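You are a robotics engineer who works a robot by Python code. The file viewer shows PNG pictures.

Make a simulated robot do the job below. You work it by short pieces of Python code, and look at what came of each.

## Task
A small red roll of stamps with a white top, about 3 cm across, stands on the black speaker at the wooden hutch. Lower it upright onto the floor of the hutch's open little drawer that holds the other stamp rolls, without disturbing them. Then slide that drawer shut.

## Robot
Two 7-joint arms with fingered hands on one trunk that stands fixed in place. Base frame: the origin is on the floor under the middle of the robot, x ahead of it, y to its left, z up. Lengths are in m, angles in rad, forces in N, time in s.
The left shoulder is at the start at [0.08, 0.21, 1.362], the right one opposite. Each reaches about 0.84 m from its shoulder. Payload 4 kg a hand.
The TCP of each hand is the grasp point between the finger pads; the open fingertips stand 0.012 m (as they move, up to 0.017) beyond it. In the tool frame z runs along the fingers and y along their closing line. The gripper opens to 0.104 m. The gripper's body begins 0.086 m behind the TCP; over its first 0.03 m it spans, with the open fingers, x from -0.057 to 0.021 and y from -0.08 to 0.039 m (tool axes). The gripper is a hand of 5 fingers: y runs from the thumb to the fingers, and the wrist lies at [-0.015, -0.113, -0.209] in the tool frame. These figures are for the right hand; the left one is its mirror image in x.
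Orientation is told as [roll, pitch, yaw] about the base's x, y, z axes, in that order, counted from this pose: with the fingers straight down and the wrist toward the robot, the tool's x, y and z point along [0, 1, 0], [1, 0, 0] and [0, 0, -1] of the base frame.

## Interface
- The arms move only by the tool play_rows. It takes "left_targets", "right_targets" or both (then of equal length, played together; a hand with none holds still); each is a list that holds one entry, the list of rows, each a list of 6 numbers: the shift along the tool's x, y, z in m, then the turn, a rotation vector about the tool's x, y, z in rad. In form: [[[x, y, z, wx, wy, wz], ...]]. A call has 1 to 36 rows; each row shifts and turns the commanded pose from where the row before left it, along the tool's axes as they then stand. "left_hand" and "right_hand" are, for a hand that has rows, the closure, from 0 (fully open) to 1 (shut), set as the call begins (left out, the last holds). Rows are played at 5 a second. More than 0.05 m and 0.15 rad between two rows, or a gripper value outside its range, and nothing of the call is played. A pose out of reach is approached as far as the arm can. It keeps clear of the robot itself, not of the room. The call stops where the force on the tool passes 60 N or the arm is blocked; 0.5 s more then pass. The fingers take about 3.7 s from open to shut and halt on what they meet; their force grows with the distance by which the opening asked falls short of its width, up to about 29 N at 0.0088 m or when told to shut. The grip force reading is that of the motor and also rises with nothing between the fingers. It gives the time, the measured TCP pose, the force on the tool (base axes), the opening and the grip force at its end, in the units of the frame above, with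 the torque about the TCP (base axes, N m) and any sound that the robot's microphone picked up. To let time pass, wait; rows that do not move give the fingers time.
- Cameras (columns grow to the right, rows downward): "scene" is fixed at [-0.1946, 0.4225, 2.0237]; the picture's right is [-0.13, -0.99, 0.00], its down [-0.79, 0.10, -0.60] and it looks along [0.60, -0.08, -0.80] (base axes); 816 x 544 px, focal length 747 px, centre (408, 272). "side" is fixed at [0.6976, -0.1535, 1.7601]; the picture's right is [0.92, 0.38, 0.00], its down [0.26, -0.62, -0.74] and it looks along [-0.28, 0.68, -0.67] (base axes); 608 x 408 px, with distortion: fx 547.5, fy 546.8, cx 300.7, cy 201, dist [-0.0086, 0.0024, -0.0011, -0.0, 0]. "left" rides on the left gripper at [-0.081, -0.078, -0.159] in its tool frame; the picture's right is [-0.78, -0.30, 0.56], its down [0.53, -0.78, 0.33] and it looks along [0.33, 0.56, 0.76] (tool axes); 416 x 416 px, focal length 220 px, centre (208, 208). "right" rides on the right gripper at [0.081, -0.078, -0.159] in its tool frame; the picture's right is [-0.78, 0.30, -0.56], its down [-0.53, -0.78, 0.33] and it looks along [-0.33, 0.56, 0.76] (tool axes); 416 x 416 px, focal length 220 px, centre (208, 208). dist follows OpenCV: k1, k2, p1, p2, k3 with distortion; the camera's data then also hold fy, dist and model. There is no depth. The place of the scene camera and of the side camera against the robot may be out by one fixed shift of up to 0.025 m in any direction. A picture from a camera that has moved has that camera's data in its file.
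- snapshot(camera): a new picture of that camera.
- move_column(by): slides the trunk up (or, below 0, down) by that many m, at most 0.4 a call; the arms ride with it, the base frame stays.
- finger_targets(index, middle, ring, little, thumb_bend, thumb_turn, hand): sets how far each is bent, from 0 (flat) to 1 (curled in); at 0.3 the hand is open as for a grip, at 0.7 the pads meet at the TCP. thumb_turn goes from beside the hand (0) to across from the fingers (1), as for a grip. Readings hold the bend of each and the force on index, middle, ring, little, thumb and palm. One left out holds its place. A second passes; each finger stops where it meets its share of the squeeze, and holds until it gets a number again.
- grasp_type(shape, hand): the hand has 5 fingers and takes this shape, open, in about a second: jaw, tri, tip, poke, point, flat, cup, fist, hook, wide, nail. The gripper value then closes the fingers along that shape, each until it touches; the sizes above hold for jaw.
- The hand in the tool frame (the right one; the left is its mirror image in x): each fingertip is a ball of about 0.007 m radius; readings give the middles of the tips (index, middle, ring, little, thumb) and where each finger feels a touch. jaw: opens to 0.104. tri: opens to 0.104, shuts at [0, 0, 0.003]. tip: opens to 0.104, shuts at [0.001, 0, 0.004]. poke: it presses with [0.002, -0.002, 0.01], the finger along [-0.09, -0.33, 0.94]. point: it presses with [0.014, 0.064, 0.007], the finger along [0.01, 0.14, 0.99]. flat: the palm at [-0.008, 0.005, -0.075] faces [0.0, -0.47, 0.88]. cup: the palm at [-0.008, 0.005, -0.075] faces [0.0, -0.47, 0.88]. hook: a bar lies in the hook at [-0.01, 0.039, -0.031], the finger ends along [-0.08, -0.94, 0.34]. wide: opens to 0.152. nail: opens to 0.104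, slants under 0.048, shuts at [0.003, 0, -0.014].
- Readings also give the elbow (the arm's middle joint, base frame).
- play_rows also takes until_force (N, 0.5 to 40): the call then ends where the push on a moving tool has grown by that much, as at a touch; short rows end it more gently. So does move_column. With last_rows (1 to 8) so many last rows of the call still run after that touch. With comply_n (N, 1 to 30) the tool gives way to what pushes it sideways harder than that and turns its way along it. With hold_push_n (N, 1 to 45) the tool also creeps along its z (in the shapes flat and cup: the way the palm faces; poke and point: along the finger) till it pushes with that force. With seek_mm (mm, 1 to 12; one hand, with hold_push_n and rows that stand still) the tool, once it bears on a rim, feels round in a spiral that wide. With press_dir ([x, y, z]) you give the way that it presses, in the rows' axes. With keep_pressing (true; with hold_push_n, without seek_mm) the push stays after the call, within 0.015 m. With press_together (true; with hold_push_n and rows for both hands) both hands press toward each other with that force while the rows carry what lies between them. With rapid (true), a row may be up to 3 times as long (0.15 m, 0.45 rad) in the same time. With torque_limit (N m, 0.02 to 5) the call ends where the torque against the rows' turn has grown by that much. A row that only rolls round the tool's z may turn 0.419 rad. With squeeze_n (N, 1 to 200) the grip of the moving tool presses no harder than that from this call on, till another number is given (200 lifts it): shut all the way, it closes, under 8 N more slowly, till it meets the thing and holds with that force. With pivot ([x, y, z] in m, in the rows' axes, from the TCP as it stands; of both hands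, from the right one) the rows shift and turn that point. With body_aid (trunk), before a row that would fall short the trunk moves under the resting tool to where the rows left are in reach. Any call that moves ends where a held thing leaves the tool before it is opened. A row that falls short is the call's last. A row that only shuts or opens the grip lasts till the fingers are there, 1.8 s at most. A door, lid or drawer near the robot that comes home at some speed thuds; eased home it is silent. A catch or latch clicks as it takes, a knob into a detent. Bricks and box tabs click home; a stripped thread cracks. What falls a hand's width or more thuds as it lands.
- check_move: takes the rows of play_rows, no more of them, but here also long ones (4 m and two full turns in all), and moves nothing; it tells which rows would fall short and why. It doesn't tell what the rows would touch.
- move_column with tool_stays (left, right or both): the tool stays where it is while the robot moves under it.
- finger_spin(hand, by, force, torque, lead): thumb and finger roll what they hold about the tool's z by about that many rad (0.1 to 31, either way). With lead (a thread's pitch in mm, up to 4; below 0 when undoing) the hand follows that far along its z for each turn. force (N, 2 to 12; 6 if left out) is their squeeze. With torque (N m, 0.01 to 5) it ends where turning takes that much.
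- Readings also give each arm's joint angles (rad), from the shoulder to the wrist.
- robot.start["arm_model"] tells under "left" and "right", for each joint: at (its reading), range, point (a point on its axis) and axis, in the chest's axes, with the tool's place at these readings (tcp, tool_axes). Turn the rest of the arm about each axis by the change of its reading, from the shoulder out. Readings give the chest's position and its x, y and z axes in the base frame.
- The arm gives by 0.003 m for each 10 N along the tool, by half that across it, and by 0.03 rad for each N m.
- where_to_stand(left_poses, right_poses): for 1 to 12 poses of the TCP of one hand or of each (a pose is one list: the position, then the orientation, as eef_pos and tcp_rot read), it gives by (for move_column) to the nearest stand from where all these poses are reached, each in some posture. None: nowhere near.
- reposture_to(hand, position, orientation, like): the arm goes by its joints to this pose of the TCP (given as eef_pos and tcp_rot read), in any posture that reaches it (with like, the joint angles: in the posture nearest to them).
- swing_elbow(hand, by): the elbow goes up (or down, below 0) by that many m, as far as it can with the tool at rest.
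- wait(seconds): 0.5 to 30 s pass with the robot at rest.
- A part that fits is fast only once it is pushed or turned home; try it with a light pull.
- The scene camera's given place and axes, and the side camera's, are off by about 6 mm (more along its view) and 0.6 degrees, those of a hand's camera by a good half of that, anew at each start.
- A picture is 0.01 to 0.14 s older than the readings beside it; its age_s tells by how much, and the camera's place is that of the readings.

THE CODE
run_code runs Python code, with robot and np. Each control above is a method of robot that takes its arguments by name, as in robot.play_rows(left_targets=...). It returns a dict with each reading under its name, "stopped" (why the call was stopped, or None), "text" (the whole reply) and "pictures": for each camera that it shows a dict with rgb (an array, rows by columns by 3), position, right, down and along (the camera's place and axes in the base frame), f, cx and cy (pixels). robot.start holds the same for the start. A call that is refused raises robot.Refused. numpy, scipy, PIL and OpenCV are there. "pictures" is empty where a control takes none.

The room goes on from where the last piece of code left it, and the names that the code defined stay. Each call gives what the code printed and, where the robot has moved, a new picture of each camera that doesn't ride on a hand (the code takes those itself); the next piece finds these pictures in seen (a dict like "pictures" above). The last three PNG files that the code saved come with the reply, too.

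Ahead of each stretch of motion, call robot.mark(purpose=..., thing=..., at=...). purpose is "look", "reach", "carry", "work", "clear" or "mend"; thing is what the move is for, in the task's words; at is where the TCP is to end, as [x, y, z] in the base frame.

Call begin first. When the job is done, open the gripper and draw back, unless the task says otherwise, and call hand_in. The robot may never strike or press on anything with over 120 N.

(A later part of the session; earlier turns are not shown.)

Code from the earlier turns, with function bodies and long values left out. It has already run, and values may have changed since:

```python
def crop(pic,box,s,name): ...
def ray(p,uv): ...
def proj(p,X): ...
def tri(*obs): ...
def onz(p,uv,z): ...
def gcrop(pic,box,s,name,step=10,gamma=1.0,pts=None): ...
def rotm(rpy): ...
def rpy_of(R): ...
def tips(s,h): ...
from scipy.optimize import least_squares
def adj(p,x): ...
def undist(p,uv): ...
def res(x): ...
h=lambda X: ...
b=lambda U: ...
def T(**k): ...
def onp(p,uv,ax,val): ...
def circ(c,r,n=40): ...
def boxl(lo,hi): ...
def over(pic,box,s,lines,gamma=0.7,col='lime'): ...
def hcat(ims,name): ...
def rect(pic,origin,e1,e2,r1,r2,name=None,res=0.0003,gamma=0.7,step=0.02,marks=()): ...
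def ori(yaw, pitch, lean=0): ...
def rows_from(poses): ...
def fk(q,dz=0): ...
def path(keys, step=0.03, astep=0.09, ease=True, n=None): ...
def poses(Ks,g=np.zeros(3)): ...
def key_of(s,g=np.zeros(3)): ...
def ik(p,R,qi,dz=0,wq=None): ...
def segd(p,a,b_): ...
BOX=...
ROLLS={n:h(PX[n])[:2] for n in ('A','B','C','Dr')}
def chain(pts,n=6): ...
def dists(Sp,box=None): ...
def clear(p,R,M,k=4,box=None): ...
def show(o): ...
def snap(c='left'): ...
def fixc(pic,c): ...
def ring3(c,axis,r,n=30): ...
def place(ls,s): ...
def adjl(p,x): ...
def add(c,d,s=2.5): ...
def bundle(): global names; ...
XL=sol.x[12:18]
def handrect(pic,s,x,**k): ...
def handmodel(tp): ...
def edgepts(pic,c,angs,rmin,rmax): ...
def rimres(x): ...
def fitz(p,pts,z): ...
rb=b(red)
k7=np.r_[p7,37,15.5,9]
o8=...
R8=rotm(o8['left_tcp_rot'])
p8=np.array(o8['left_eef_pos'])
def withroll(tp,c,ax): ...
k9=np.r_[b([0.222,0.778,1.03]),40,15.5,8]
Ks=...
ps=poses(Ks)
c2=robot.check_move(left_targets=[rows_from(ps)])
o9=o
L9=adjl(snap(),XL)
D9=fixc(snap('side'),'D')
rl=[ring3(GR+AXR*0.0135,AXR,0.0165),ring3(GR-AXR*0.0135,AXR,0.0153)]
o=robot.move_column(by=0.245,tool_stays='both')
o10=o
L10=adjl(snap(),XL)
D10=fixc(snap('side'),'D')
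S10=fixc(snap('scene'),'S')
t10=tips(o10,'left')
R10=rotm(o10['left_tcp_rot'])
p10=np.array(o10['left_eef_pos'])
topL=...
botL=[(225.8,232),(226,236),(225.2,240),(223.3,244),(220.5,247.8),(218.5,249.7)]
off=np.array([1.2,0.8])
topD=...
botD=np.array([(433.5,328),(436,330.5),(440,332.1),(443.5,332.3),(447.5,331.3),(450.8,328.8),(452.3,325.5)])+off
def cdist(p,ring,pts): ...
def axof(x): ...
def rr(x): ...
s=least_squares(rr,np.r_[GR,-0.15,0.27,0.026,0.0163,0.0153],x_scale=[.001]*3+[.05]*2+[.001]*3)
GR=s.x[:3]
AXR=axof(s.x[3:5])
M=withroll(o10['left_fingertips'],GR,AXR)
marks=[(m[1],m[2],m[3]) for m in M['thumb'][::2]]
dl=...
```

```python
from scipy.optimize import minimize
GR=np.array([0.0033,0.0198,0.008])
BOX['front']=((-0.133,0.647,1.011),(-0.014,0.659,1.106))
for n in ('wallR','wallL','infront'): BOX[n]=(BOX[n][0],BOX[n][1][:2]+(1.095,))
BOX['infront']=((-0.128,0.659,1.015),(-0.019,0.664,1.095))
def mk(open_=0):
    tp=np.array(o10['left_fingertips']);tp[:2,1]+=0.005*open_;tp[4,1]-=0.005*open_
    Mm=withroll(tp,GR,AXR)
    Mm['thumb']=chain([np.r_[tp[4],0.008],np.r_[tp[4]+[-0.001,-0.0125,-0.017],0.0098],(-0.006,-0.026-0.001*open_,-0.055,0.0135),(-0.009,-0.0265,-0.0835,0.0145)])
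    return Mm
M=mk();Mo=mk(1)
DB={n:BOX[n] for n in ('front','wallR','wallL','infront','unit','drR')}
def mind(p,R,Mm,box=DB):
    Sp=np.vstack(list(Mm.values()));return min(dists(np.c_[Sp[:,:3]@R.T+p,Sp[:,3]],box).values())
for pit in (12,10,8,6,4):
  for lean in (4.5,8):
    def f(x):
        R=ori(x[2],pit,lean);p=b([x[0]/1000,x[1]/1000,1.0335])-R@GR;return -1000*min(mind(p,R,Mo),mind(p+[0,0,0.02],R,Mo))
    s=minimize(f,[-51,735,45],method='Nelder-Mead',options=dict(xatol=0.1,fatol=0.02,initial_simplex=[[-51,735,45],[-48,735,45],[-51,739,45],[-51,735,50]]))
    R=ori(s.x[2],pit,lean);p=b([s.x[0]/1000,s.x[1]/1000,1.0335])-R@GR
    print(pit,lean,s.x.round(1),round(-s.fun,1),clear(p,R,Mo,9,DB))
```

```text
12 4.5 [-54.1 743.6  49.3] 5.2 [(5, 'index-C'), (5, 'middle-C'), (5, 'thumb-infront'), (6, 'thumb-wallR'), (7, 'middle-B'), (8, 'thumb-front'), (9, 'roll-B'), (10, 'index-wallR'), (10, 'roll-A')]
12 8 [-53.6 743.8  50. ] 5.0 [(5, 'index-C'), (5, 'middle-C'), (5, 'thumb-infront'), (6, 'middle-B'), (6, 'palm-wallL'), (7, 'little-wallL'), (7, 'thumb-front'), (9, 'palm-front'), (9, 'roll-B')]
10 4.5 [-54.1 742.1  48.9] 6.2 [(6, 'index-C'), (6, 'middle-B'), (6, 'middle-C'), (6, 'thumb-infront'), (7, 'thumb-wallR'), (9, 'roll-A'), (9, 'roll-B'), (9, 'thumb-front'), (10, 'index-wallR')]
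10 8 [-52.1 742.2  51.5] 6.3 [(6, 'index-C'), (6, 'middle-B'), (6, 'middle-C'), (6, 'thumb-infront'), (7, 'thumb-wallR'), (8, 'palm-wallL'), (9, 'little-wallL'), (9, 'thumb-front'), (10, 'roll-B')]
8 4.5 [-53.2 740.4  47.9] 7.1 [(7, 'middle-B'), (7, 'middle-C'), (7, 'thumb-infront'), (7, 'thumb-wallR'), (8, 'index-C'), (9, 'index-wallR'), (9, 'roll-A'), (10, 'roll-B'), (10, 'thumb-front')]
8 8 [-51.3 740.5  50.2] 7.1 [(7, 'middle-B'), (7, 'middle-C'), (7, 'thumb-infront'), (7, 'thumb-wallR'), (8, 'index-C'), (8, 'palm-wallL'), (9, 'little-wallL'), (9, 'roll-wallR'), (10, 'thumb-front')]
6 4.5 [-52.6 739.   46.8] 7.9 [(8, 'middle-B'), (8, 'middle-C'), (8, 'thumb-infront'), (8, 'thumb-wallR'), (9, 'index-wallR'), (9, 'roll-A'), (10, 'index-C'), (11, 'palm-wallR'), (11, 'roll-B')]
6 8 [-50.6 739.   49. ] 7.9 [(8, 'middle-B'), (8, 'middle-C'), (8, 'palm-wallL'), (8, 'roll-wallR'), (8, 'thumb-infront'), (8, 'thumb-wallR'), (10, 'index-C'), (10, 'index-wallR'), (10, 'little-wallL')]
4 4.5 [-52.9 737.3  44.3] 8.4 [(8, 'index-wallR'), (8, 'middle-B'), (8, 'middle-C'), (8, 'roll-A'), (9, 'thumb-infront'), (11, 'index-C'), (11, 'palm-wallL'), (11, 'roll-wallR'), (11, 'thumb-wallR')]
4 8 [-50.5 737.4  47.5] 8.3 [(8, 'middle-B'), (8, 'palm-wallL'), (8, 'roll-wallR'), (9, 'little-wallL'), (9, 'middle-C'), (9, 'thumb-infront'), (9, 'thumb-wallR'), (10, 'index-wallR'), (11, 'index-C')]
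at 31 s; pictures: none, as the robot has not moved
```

```python
def tokey(k,g): return np.r_[k[:3]+ori(*k[3:])@g,k[3:]]
kc=np.r_[p10,40,15.5,8]
ka=tokey(kc,GR)
k11=np.r_[b([-0.052,0.742,1.122]),49,9,5.5]
ps=poses(path([ka,np.r_[b([0.208,0.755,1.065]),40,15,8],np.r_[b([0.165,0.72,1.105]),41,14,7.5],np.r_[b([0.08,0.72,1.135]),44,12,6.5],np.r_[b([-0.02,0.736,1.137]),48,9.5,5.6],k11],step=0.028),GR)
for p,R in ps: print(h(p+R@GR),clear(p,R,M,3))
Rp=ori(49,9,5.5);ppl=b([-0.052,0.742,1.0335])-Rp@GR
c2=robot.check_move(left_targets=[rows_from(ps+[(ppl,Rp)])]);print(c2['text'])
assert c2['text'].startswith('every') and min(clear(p,R,M,1)[0][0] for p,R in ps)>12
robot.mark(purpose='carry',thing='red roll of stamps',at=[float(x) for x in ppl])
o=robot.play_rows(left_targets=[rows_from(ps)]);show(o);o11=o
print('roll',h(key_of(o,GR)[:3]))
L11=adjl(snap(),XL);D11=fixc(snap('side'),'D');S11=fixc(snap('scene'),'S')
rl=[ring3(GR+AXR*0.0135,AXR,0.0163),ring3(GR-AXR*0.0135,AXR,0.0155)]
dl=sum([boxl(*BOX[n]) for n in ('front','wallR','wallL')],[])
for n in ROLLS: dl+=[circ(np.r_[ROLLS[n],1.0465],.0163)]
hcat([over(L11,(100,130,400,416),2.6,[]),over(L11,(100,130,400,416),2.6,dl+place(rl,o11))],'a.png')
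hcat([over(S11,(185,220,350,400),4.5,place(rl,o11)),over(D11,(252,90,392,240),5.4,place(rl,o11))],'b.png')
```

```text
[0.2204 0.7993 1.0254] [(18, 'palm-unitlow'), (19, 'little-unitlow'), (21, 'little-unit')]
[0.2202 0.7924 1.031 ] [(21, 'palm-unitlow'), (22, 'little-unitlow'), (22, 'palm-unit')]
[0.2189 0.779  1.0421] [(28, 'palm-unit'), (28, 'palm-unitlow'), (30, 'little-unit')]
[0.2133 0.7621 1.0573] [(39, 'middle-shelf'), (39, 'palm-unit'), (39, 'roll-cable')]
[0.2018 0.7491 1.0721] [(41, 'middle-shelf'), (42, 'index-shelf'), (47, 'palm-unit')]
[0.187  0.7363 1.087 ] [(45, 'middle-shelf'), (47, 'index-shelf'), (53, 'middle-unit')]
[0.1713 0.7244 1.1004] [(54, 'middle-shelf'), (55, 'middle-unit'), (55, 'middle-unitlow')]
[0.1553 0.7157 1.111 ] [(54, 'middle-drR'), (59, 'middle-unit'), (60, 'middle-shelf')]
[0.1341 0.714  1.1213] [(50, 'middle-drR'), (57, 'roll-drR'), (59, 'index-drR')]
[0.1098 0.7163 1.1298] [(50, 'middle-drR'), (52, 'roll-drR'), (53, 'index-drR')]
[0.0855 0.7195 1.1346] [(50, 'middle-drR'), (51, 'roll-drR'), (52, 'index-drR')]
[0.0625 0.7218 1.1356] [(49, 'middle-drR'), (49, 'roll-drR'), (51, 'index-drR')]
[0.0388 0.7253 1.1363] [(46, 'roll-drR'), (47, 'middle-drR'), (48, 'index-drR')]
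[0.0151 0.7295 1.1367] [(34, 'roll-wallR'), (42, 'roll-drR'), (44, 'middle-drR')]
[-0.0081  0.7338  1.137 ] [(28, 'roll-wallR'), (38, 'roll-drR'), (40, 'index-unit')]
[-0.0301  0.7378  1.1349] [(26, 'roll-wallR'), (36, 'index-unit'), (36, 'middle-unit')]
[-0.0448  0.7406  1.1266] [(19, 'roll-wallR'), (32, 'thumb-wallR'), (33, 'index-unit')]
[-0.052  0.742  1.122] [(18, 'roll-wallR'), (31, 'index-unit'), (31, 'thumb-wallR')]
every row is in reach
left fingertips at the last pose, as now bent (base frame): [[0.508, 0.569, 1.041], [0.494, 0.581, 1.04], [0.44, 0.548, 1.094], [0.432, 0.555, 1.097], [0.477, 0.543, 1.039]]
stopped None t 34.9
hutch [-0.0482  0.7208  1.1276] key [48.9  8.9  5.7]
time_s: 34.9
left_eef_pos: [0.4756, 0.5438, 1.1276]
left_tcp_rot: [-0.1, -0.155, 0.853]
left_wrist_force: [0.0, 0.4, -0.1]
left_torque: [0.0, 0.0, 0.0]
left_finger_gap: 0.0264
left_finger_force: 5.1
left_shape: fingers
left_bend: [0.45, 0.45, 0.98, 0.98, 0.73, 1.0]
left_finger forces: [3.1, 2.2, 0.1, 0.0, 4.9, 0.0]
left_fingertips: [[-0.0072, 0.0388, 0.0045], [0.0114, 0.0398, 0.0041], [0.0243, -0.0118, -0.0595], [0.035, -0.0131, -0.0642], [-0.0005, -0.0006, -0.0002]]
left_touch: [[-0.0045, 0.0348, 0.0015], [0.01, 0.0341, 0.0029], -, -, [0.0001, 0.0041, 0.0013]]
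left_joint angles: [0.246, 0.712, 0.682, 1.686, -0.253, -1.438, -0.18]
left_elbow: [0.2631, 0.2433, 1.1228]
left joints allow a turn about the tool's z of: [3.142, -2.967]
trunk travel left (down, up): [-0.737, 0.103]
chest position: [0.0047, 0.0014, 1.3611]
chest axes: [[1.0, 0.0, -0.0029], [0.0, 1.0, -0.0012], [0.0029, 0.0012, 1.0]]
roll [-0.0521  0.7415  1.1225]
at 35 s; pictures: scene, side, a.png, b.png
```

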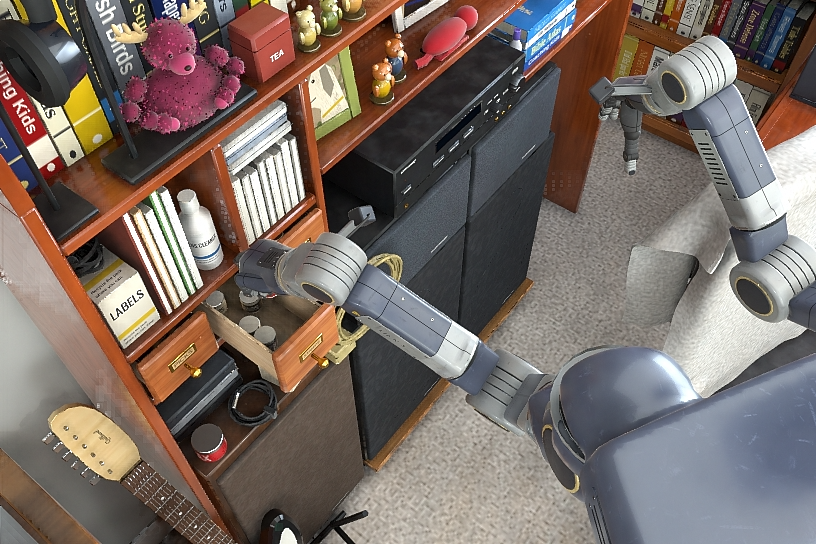

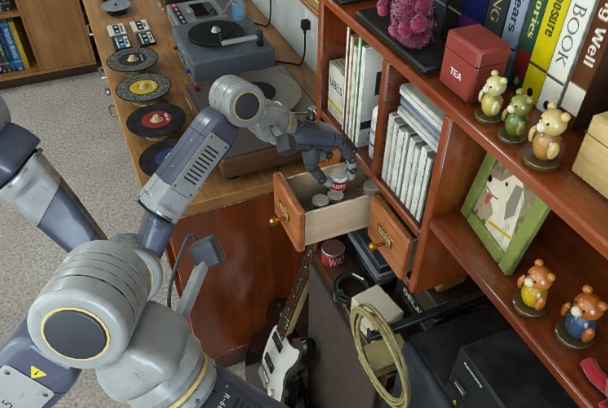

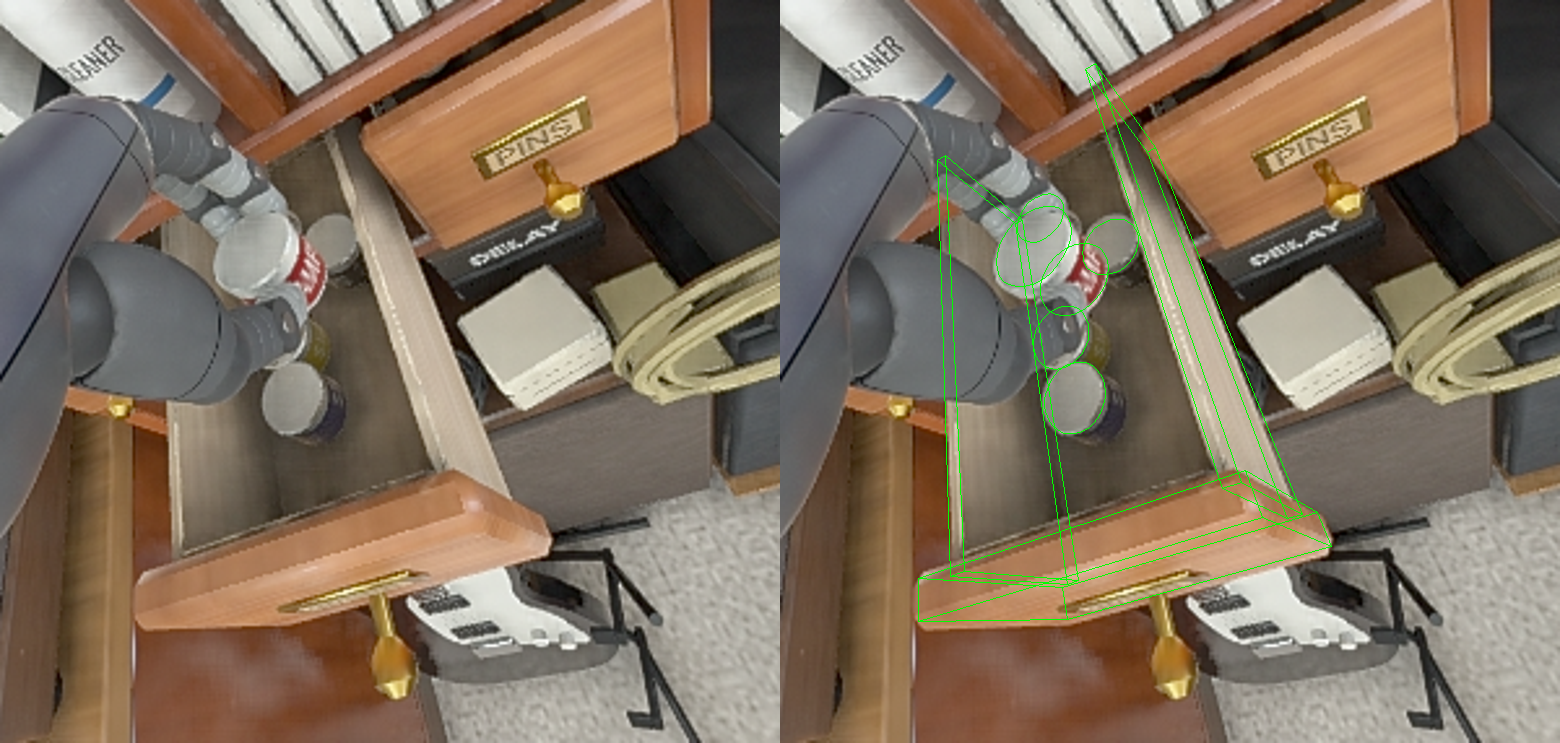

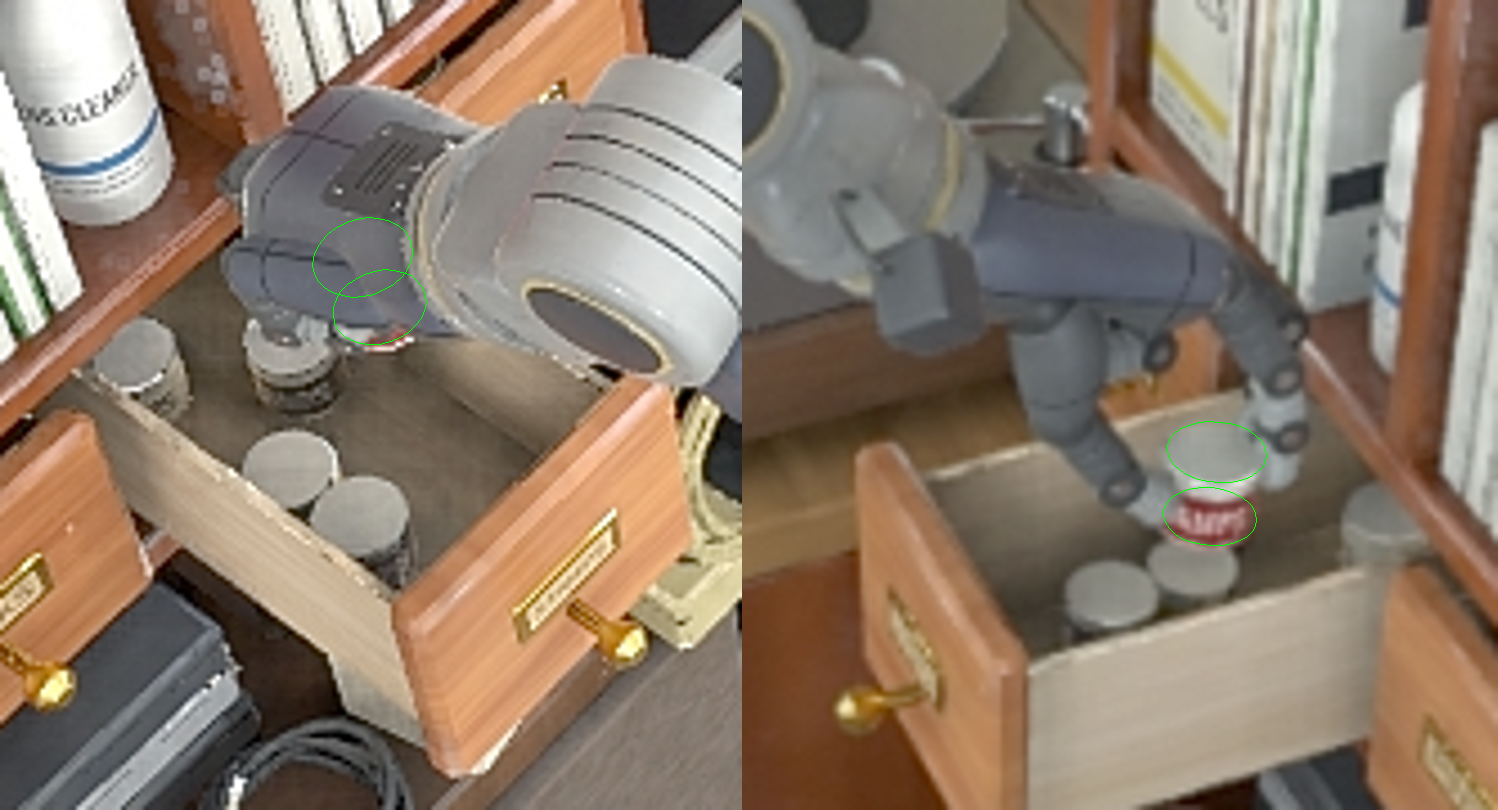

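```python
def toprect(pic,z,marks=(),gamma=0.7): return rect(pic,np.array([0,0,z]),b([1,0,0]),b([0,-1,0]),(-0.145,0.0),(-0.83,-0.63),res=0.0002,step=0.01,gamma=gamma,marks=marks)
hcat([toprect(L11,1.094),toprect(S10,1.094)],'a.png')
mm=[(c[0],-c[1],0.0163) for c in ROLLS.values()]+[(-0.052,-0.742,0.0163)]
hcat([toprect(L11,1.0465,mm),toprect(S10,1.0465,mm)],'b.png')
```

```text
at 35 s; pictures: a.png, b.png
```

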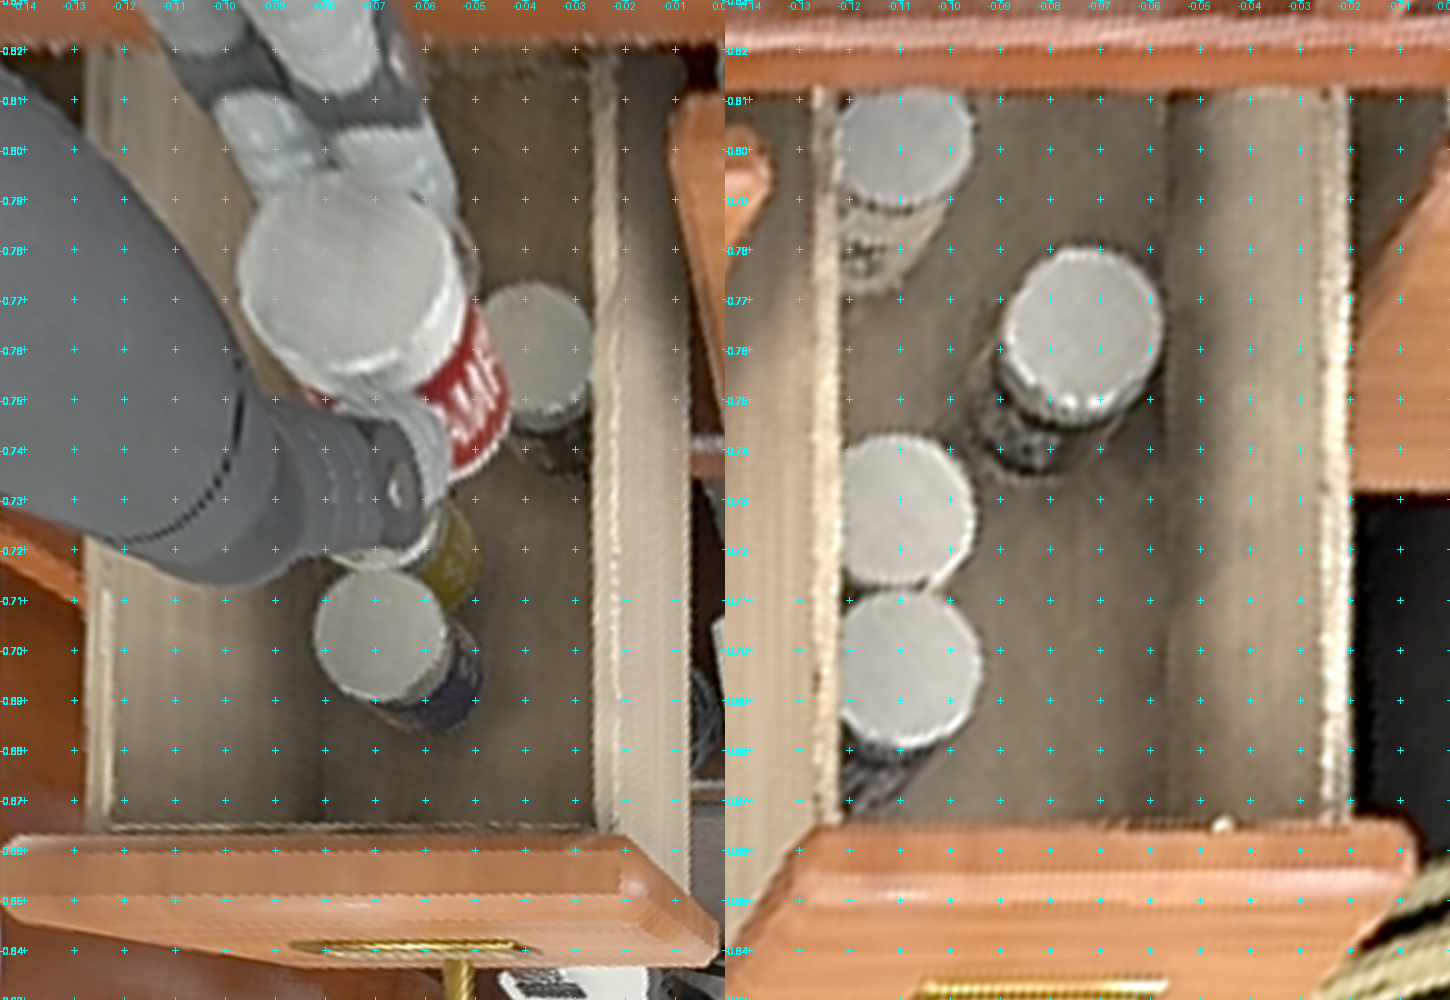

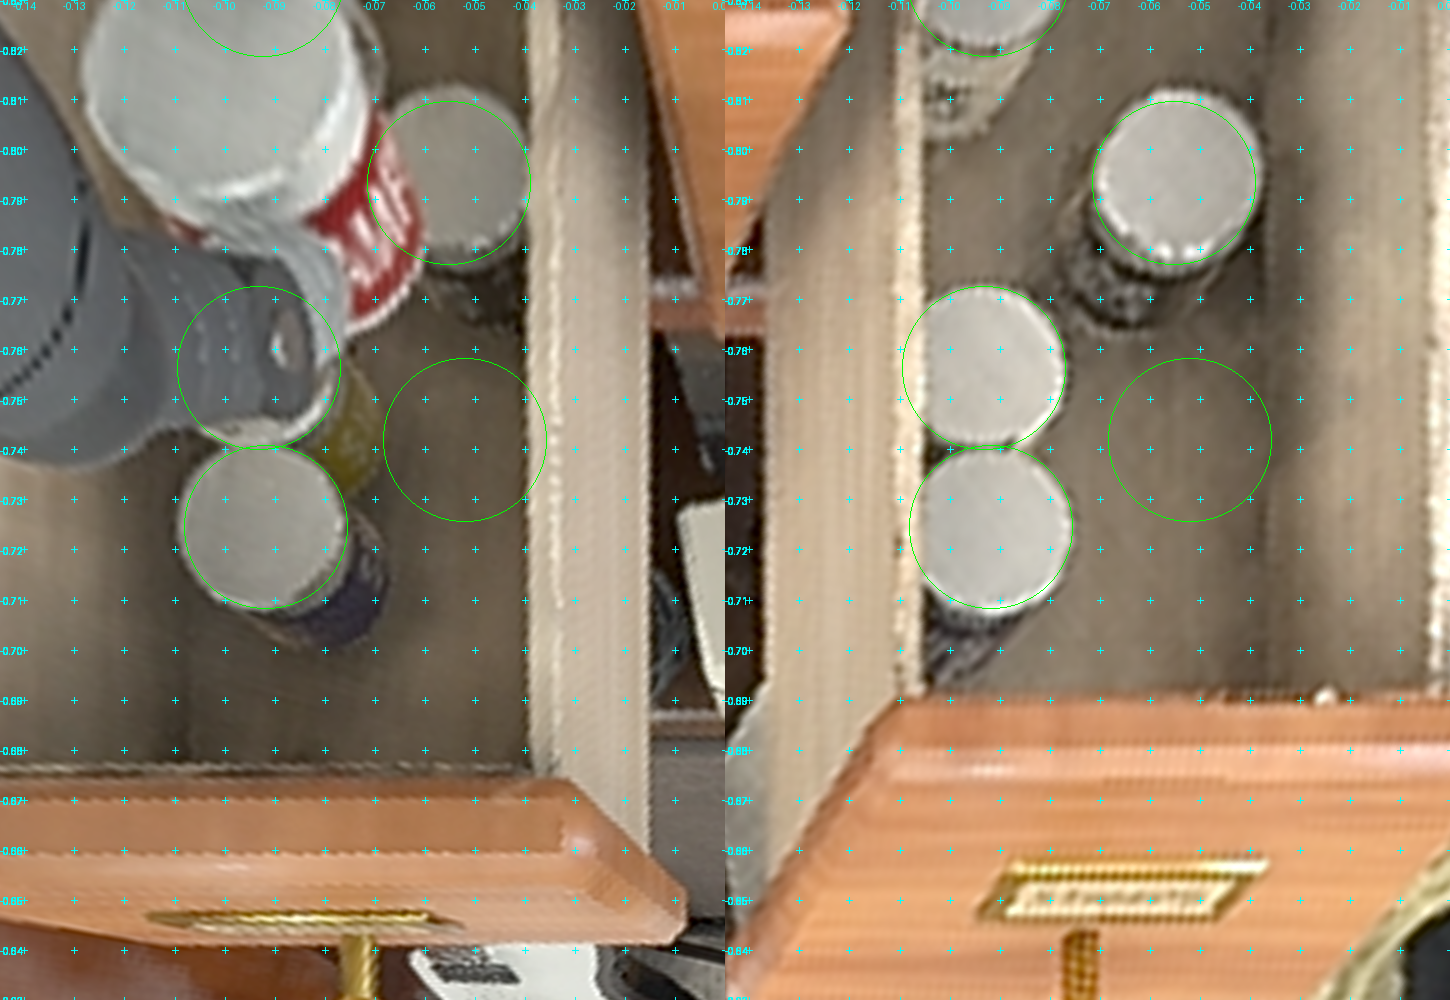

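```python
dz=np.cumsum([0,3]+[5]*14+[4,3,2,1.5]+[1]*8)/1000
Ks=[k11+np.r_[b([-0.0005*min(1,d/0.03),0.001*min(1,d/0.03),-d]),0,0,0] for d in dz];print(h(Ks[-1][:3]))
ps=poses(Ks,GR)
robot.mark(purpose='carry',thing='red roll of stamps',at=[float(x) for x in ppl])
o=robot.play_rows(left_targets=[rows_from(ps)],until_force=2.0);show(o);o12=o
print('roll',h(key_of(o,GR)[:3]))
L12=adjl(snap(),XL);D12=fixc(snap('side'),'D');S12=fixc(snap('scene'),'S')
cl=[circ(np.r_[ROLLS[n],1.0465],.0163) for n in ROLLS]
hcat([over(L12,(110,130,290,330),4.3,[],gamma=0.6),over(L12,(110,130,290,330),4.3,cl+place(rl,o12),gamma=0.6)],'a.png')
hcat([over(S12,(185,220,350,400),4.5,[]),over(D12,(252,110,392,260),5.4,[])],'b.png')
```

```text
[-0.0525  0.743   1.0305]
stopped stopped in row 27 (left hand): the force on the tool changed by as much as was asked; the commanded pose now lies on the row's line, as far along as the tool got t 40.9
hutch [-0.0482  0.7226  1.0372] key [48.9  9.   5.7]
time_s: 40.9
left_eef_pos: [0.4769, 0.545, 1.0372]
left_tcp_rot: [-0.1, -0.157, 0.853]
left_wrist_force: [-0.3, 0.2, 0.9]
left_torque: [0.05, -0.07, -0.01]
left_finger_gap: 0.026
left_finger_force: 5.2
left_shape: fingers
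left_bend: [0.45, 0.45, 0.98, 0.98, 0.73, 1.0]
left_finger forces: [2.7, 2.5, 0.1, 0.1, 4.8, 0.0]
left_fingertips: [[-0.0072, 0.0388, 0.0045], [0.0114, 0.0398, 0.0041], [0.0243, -0.0118, -0.0595], [0.035, -0.0131, -0.0642], [-0.0015, -0.0011, -0.0003]]
left_touch: [[-0.0045, 0.0346, 0.0014], [0.0096, 0.0344, 0.0043], -, -, [0.0001, 0.0038, 0.0018]]
left_joint angles: [0.209, 0.518, 0.731, 1.588, -0.152, -1.182, -0.136]
left_elbow: [0.2161, 0.2258, 1.0959]
left joints allow a turn about the tool's z of: [2.793, -2.793]
trunk travel left (down, up): [-0.737, 0.103]
chest position: [0.0045, 0.0013, 1.3611]
chest axes: [[1.0, 0.0, -0.0028], [0.0, 1.0, -0.0011], [0.0028, 0.0011, 1.0]]
stopped in row 27 (left hand): the force on the tool changed by as much as was asked; the commanded pose now lies on the row's line, as far along as the tool got
roll [-0.052   0.7432  1.0321]
at 41 s; pictures: scene, side, a.png, b.png
```

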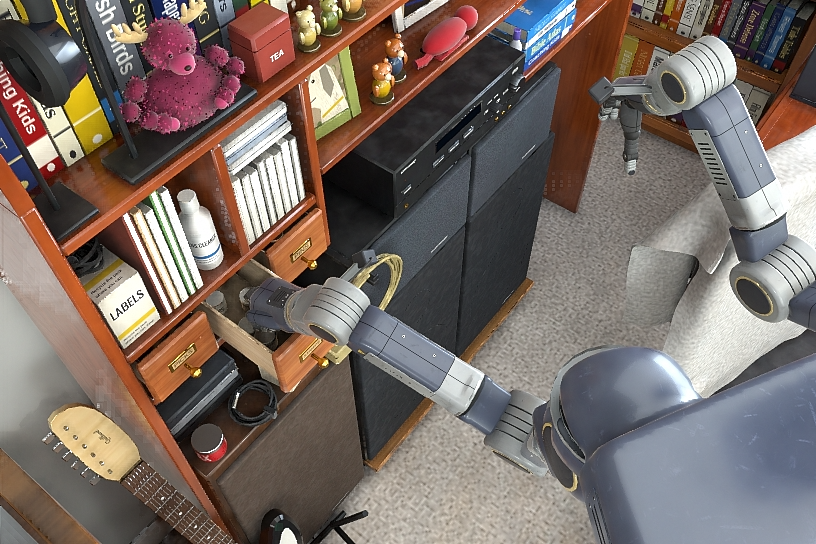

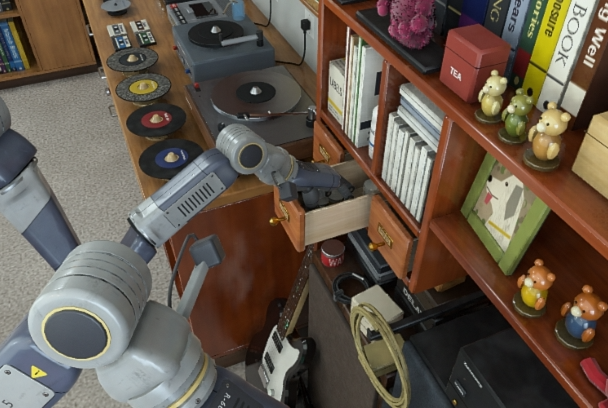

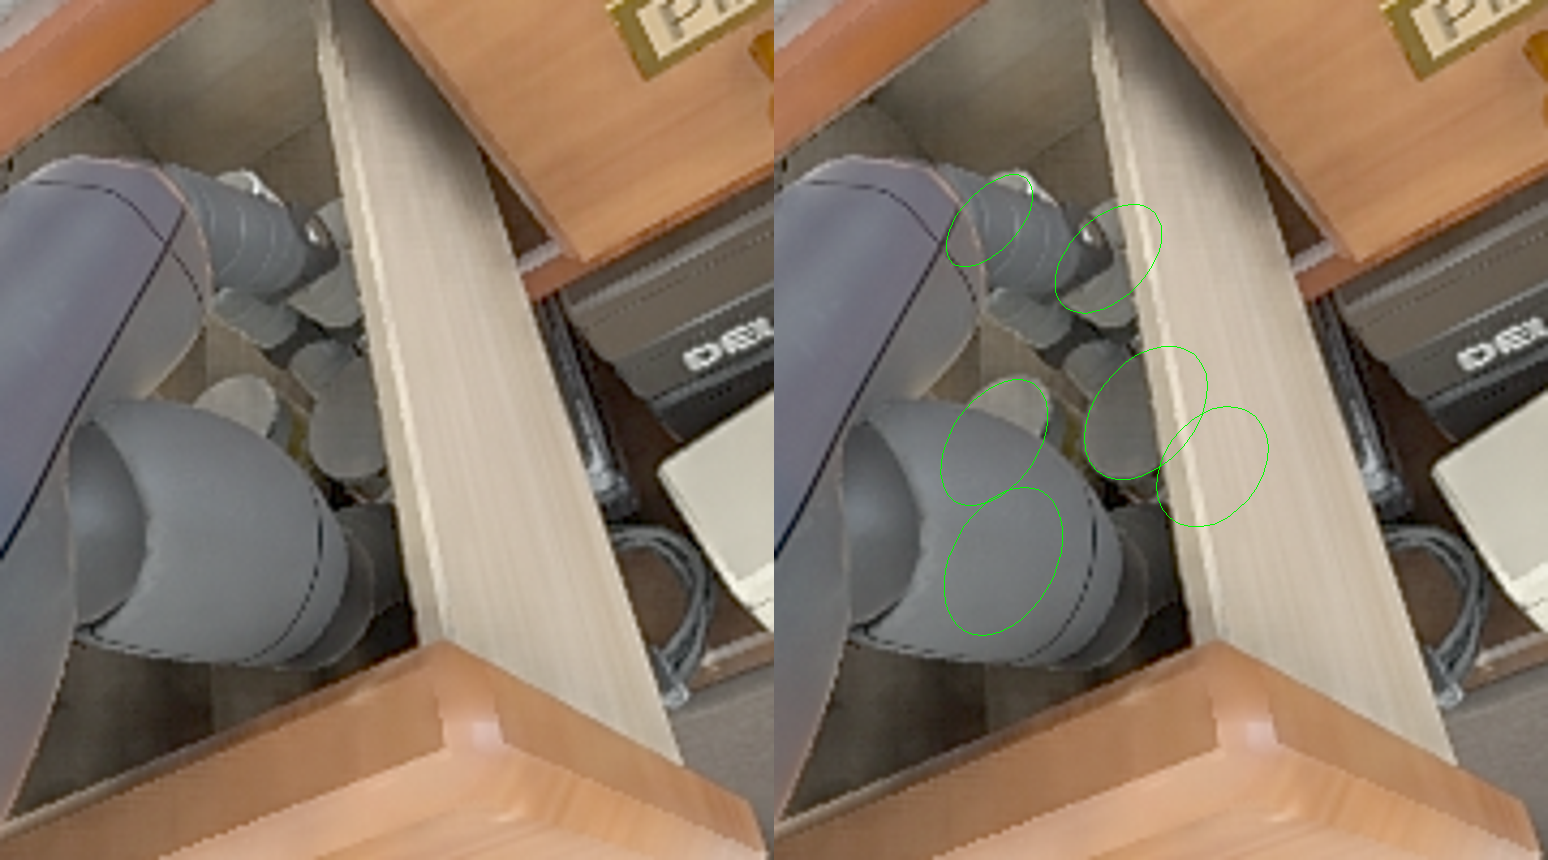

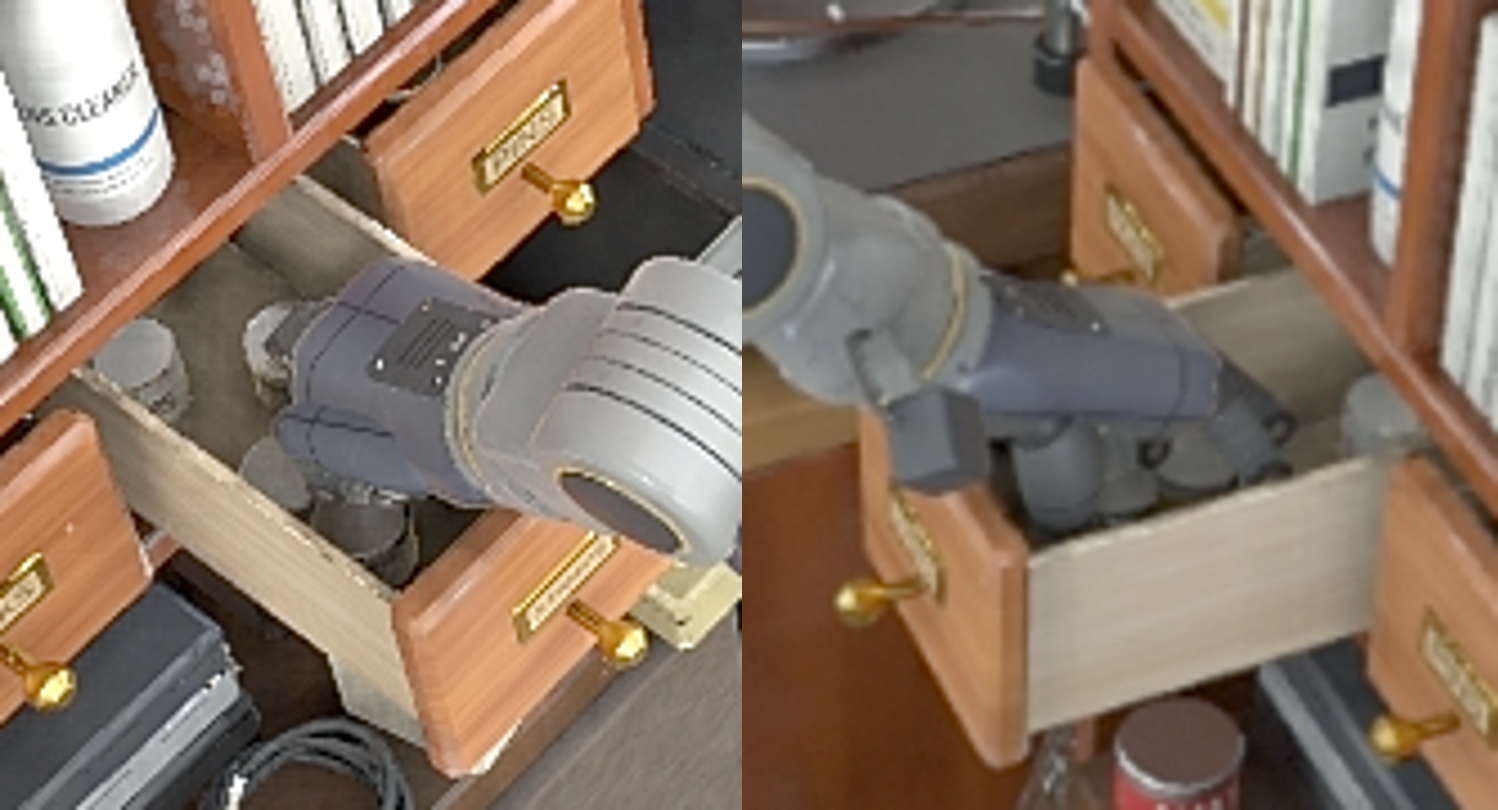

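```python
p12=np.array(o12['left_eef_pos'])
robot.mark(purpose='clear',thing='red roll of stamps',at=[float(x) for x in p12+[0,0,0.1]])
o=robot.finger_targets(index=0.41,middle=0.41,thumb_bend=0.675,hand='left');show(o);o13=o
print(h(tips(o,'left')))
L13=adjl(snap(),XL)
hcat([over(L13,(140,160,240,290),6.5,[],gamma=0.5),over(L13,(140,160,240,290),6.5,cl+place(rl,o12),gamma=0.5)],'a.png')
```

```text
stopped None t 42.0
hutch [-0.0482  0.7226  1.037 ] key [48.9  9.   5.7]
time_s: 42.0
left_eef_pos: [0.4769, 0.545, 1.037]
left_tcp_rot: [-0.1, -0.157, 0.853]
left_wrist_force: [-0.8, 0.9, 0.3]
left_mean force: [-0.07, -0.11, 0.14]
left_torque: [-0.01, 0.0, 0.03]
left_finger_gap: 0.0418
left_finger_force: 0.1
left_shape: fingers
left_bend: [0.4, 0.41, 0.98, 0.98, 0.67, 1.0]
left_finger forces: [0.0, 0.1, 0.0, 0.0, 0.1, 0.0]
left_fingertips: [[-0.0075, 0.0447, 0.0053], [0.0113, 0.0454, 0.0041], [0.0243, -0.0118, -0.0595], [0.035, -0.0131, -0.0642], [-0.0017, -0.011, 0.0035]]
left_joint angles: [0.209, 0.518, 0.731, 1.588, -0.154, -1.182, -0.136]
left_elbow: [0.2161, 0.2258, 1.0959]
trunk travel left (down, up): [-0.737, 0.103]
chest position: [0.0046, 0.0014, 1.3611]
chest axes: [[1.0, 0.0, -0.0028], [0.0, 1.0, -0.0012], [0.0028, 0.0012, 1.0]]
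[[-0.0432  0.7679  1.0395]
 [-0.062   0.7674  1.039 ]
 [-0.0768  0.7001  1.0912]
 [-0.0878  0.6975  1.0946]
 [-0.0454  0.7124  1.032 ]]
at 42 s; pictures: scene, side, a.png
```

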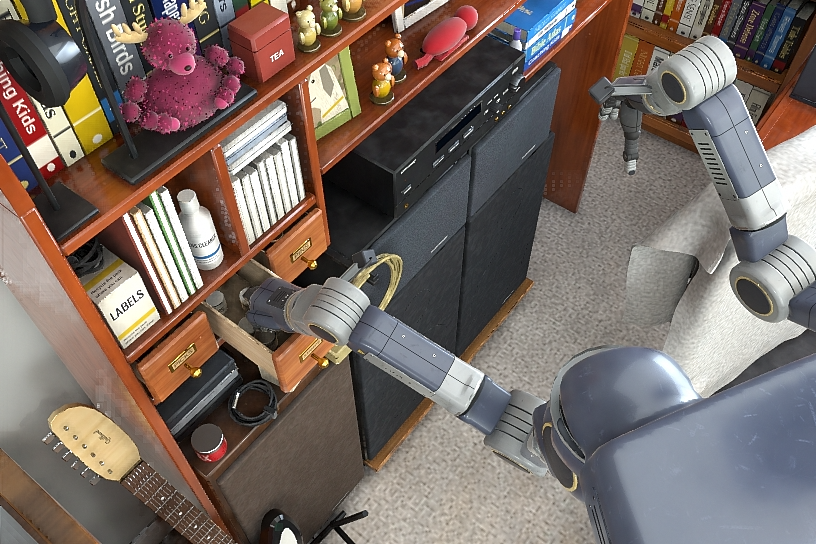

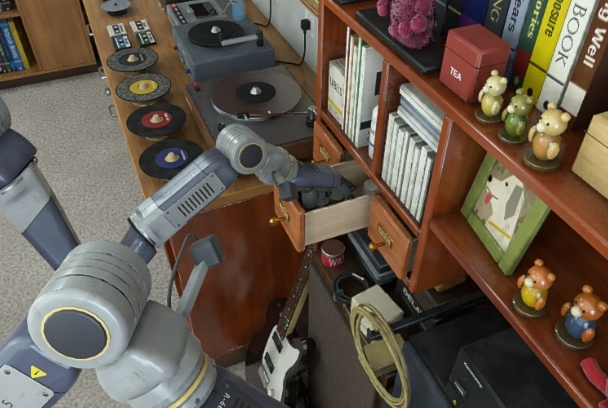

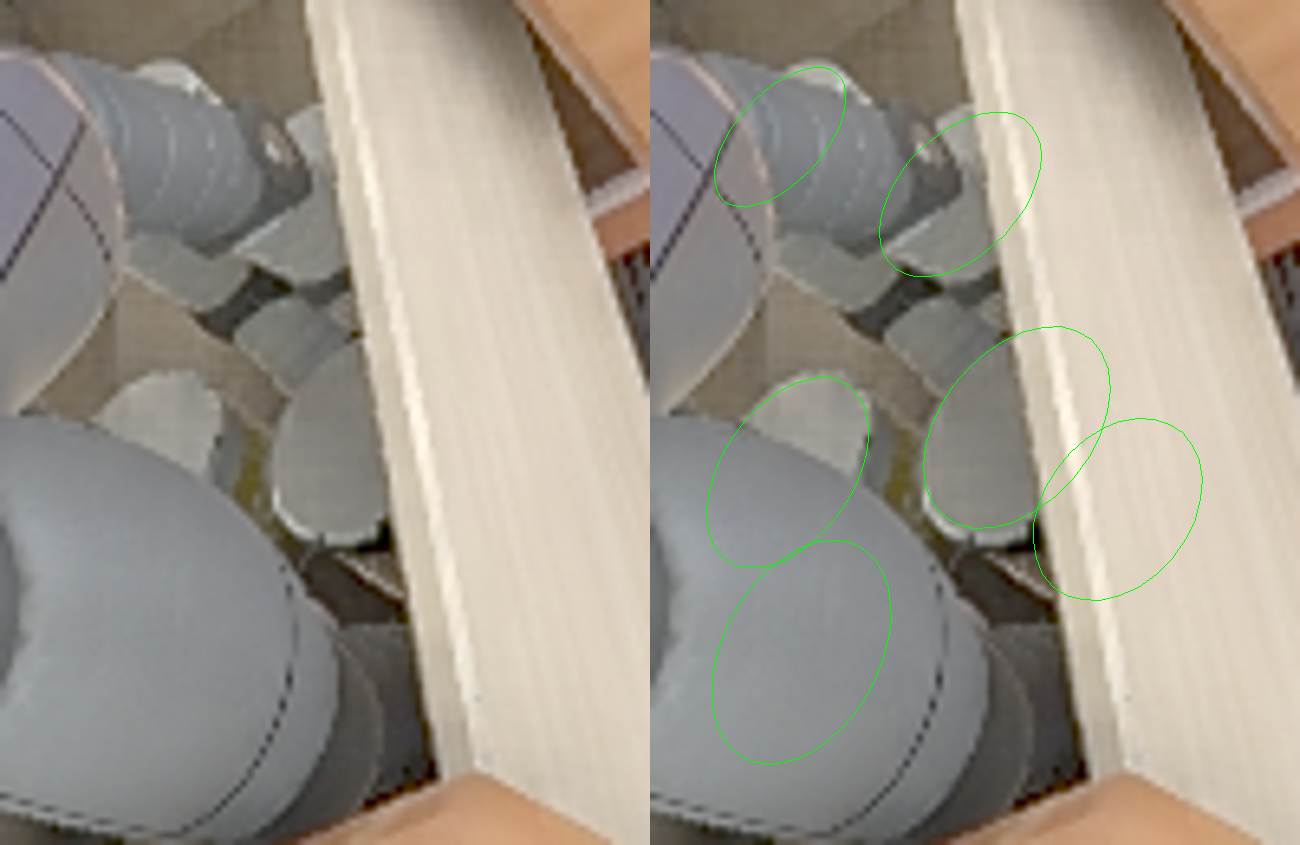

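```python
M=handmodel(o13['left_fingertips']);Fp=np.array([0.002,0.045,0.0047])
ROLLS['red']=np.array([-0.0525,0.7415])
ka=tokey(np.r_[p12,49,9,5.5],Fp);ua=h(ka[:3]);print(ua)
k14=np.r_[b([-0.0735,0.622,1.088]),45,25,0]
Ks=[ka]+[ka+np.r_[0,0,d,0,0,0] for d in (0.003,0.009)]+list(path([ka+np.r_[0,0,0.019,0,0,0],ka+np.r_[0,0,0.07,0,0,0],np.r_[b([-0.056,0.745,1.145]),48,12,5],np.r_[b([-0.065,0.68,1.15]),46,19,2],np.r_[b([-0.072,0.628,1.125]),45,24,0.3],k14],step=0.02,ease=False,n=15))
Ks.insert(-1,Ks[-2]*0.35+Ks[-1]*0.65)
ps=poses(Ks,Fp)
for p,R in ps: print(h(p+R@Fp),clear(p,R,M,3))
pe=poses([np.r_[b([-0.0735,0.797,1.088]),45,25,0]],Fp)
print('closed',clear(*pe[0],M,4,{n:BOX[n] for n in ('unit','drR','drL','knobR','knobL','top','cable')}))
c2=robot.check_move(left_targets=[rows_from(ps+pe)]);print(c2['text'])
assert c2['text'].startswith('every') and min(clear(p,R,M,1)[0][0] for p,R in ps[8:])>10
robot.mark(purpose='reach',thing='open little drawer',at=[float(x) for x in ps[-1][0]])
o=robot.play_rows(left_targets=[rows_from(ps)]);show(o);o14=o
L14=adjl(snap(),XL);D14=fixc(snap('side'),'D');S14=fixc(snap('scene'),'S')
cl=[circ(np.r_[ROLLS[n],1.0465],.0163) for n in ROLLS]
hcat([over(S14,(185,230,365,410),4.5,[]),over(D14,(222,130,392,280),5,[])],'b.png')
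mm=[(c[0],-c[1],0.0163) for c in ROLLS.values()]
hcat([toprect(S10,1.0465,mm),toprect(S14,1.0465,mm)],'a.png')
```

```text
[-0.0528  0.7676  1.0394]
[-0.0528  0.7676  1.0394] [(2, 'thumb-floor'), (3, 'index-red'), (3, 'middle-red')]
[-0.0528  0.7676  1.0424] [(4, 'index-red'), (4, 'middle-C'), (4, 'middle-red')]
[-0.0528  0.7676  1.0484] [(4, 'middle-C'), (5, 'index-C'), (5, 'index-red')]
[-0.0528  0.7676  1.0584] [(6, 'thumb-wallR'), (7, 'thumb-red'), (8, 'middle-C')]
[-0.0528  0.7676  1.0764] [(9, 'thumb-wallR'), (11, 'index-wallR'), (18, 'thumb-red')]
[-0.0528  0.7676  1.0934] [(11, 'index-wallR'), (12, 'thumb-wallR'), (26, 'index-unit')]
[-0.0528  0.7676  1.1094] [(14, 'thumb-wallR'), (16, 'index-wallR'), (25, 'index-unit')]
[-0.0536  0.7624  1.1269] [(24, 'thumb-wallR'), (30, 'index-unit'), (30, 'index-wallR')]
[-0.0552  0.7509  1.1418] [(36, 'thumb-wallR'), (38, 'thumb-front'), (41, 'thumb-infront')]
[-0.0569  0.7384  1.1462] [(31, 'thumb-front'), (37, 'thumb-infront'), (40, 'thumb-wallR')]
[-0.0592  0.7224  1.1481] [(23, 'thumb-front'), (33, 'thumb-infront'), (42, 'thumb-wallR')]
[-0.0617  0.7041  1.1494] [(21, 'thumb-front'), (33, 'thumb-infront'), (44, 'thumb-wallR')]
[-0.0642  0.6861  1.15  ] [(23, 'thumb-front'), (39, 'thumb-infront'), (44, 'index-front')]
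[-0.0664  0.6691  1.1488] [(32, 'thumb-front'), (37, 'index-front'), (37, 'middle-front')]
[-0.0688  0.6505  1.1426] [(29, 'index-front'), (30, 'middle-front'), (41, 'index-infront')]
[-0.0709  0.6349  1.1333] [(22, 'index-front'), (23, 'middle-front'), (38, 'index-infront')]
[-0.0722  0.6271  1.1226] [(19, 'index-front'), (19, 'middle-front'), (35, 'index-infront')]
[-0.0731  0.6235  1.1074] [(16, 'middle-front'), (17, 'index-front'), (30, 'index-infront')]
[-0.0734  0.6225  1.0948] [(17, 'middle-front'), (18, 'index-front'), (29, 'middle-infront')]
[-0.0735  0.622   1.088 ] [(18, 'index-front'), (18, 'middle-front'), (26, 'index-knob')]
closed [(2, 'middle-unit'), (3, 'index-unit'), (10, 'thumb-red'), (12, 'thumb-B')]
every row is in reach
left fingertips at the last pose, as now bent (base frame): [[0.518, 0.609, 1.089], [0.505, 0.622, 1.09], [0.44, 0.575, 1.124], [0.431, 0.582, 1.127], [0.477, 0.577, 1.067]]
stopped None t 46.1
hutch [-0.0726  0.5789  1.0747] key [45.  24.9 -0. ]
time_s: 46.1
left_eef_pos: [0.358, 0.4607, 1.0747]
left_tcp_rot: [0.0, -0.434, 0.786]
left_wrist_force: [-0.5, -0.4, -0.6]
left_torque: [0.02, 0.0, 0.0]
left_finger_gap: 0.0411
left_finger_force: 0.0
left_shape: fingers
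left_bend: [0.4, 0.41, 0.98, 0.98, 0.68, 1.0]
left_finger forces: [0.0, 0.1, 0.1, 0.1, 0.0, 0.1]
left_fingertips: [[-0.0075, 0.0447, 0.0053], [0.0113, 0.0454, 0.0041], [0.0243, -0.0118, -0.0595], [0.035, -0.0131, -0.0642], [-0.0017, -0.011, 0.0035]]
left_joint angles: [0.023, -0.271, 0.627, 2.22, -0.073, -0.939, 0.255]
left_elbow: [-0.0162, 0.1956, 1.0799]
left joints allow a turn about the tool's z of: [1.396, -4.538]
trunk travel left (down, up): [-0.737, 0.103]
chest position: [0.0024, 0.0018, 1.3623]
chest axes: [[1.0, 0.0, -0.002], [0.0, 1.0, -0.0009], [0.002, 0.0009, 1.0]]
at 46 s; pictures: scene, side, b.png, a.png
```

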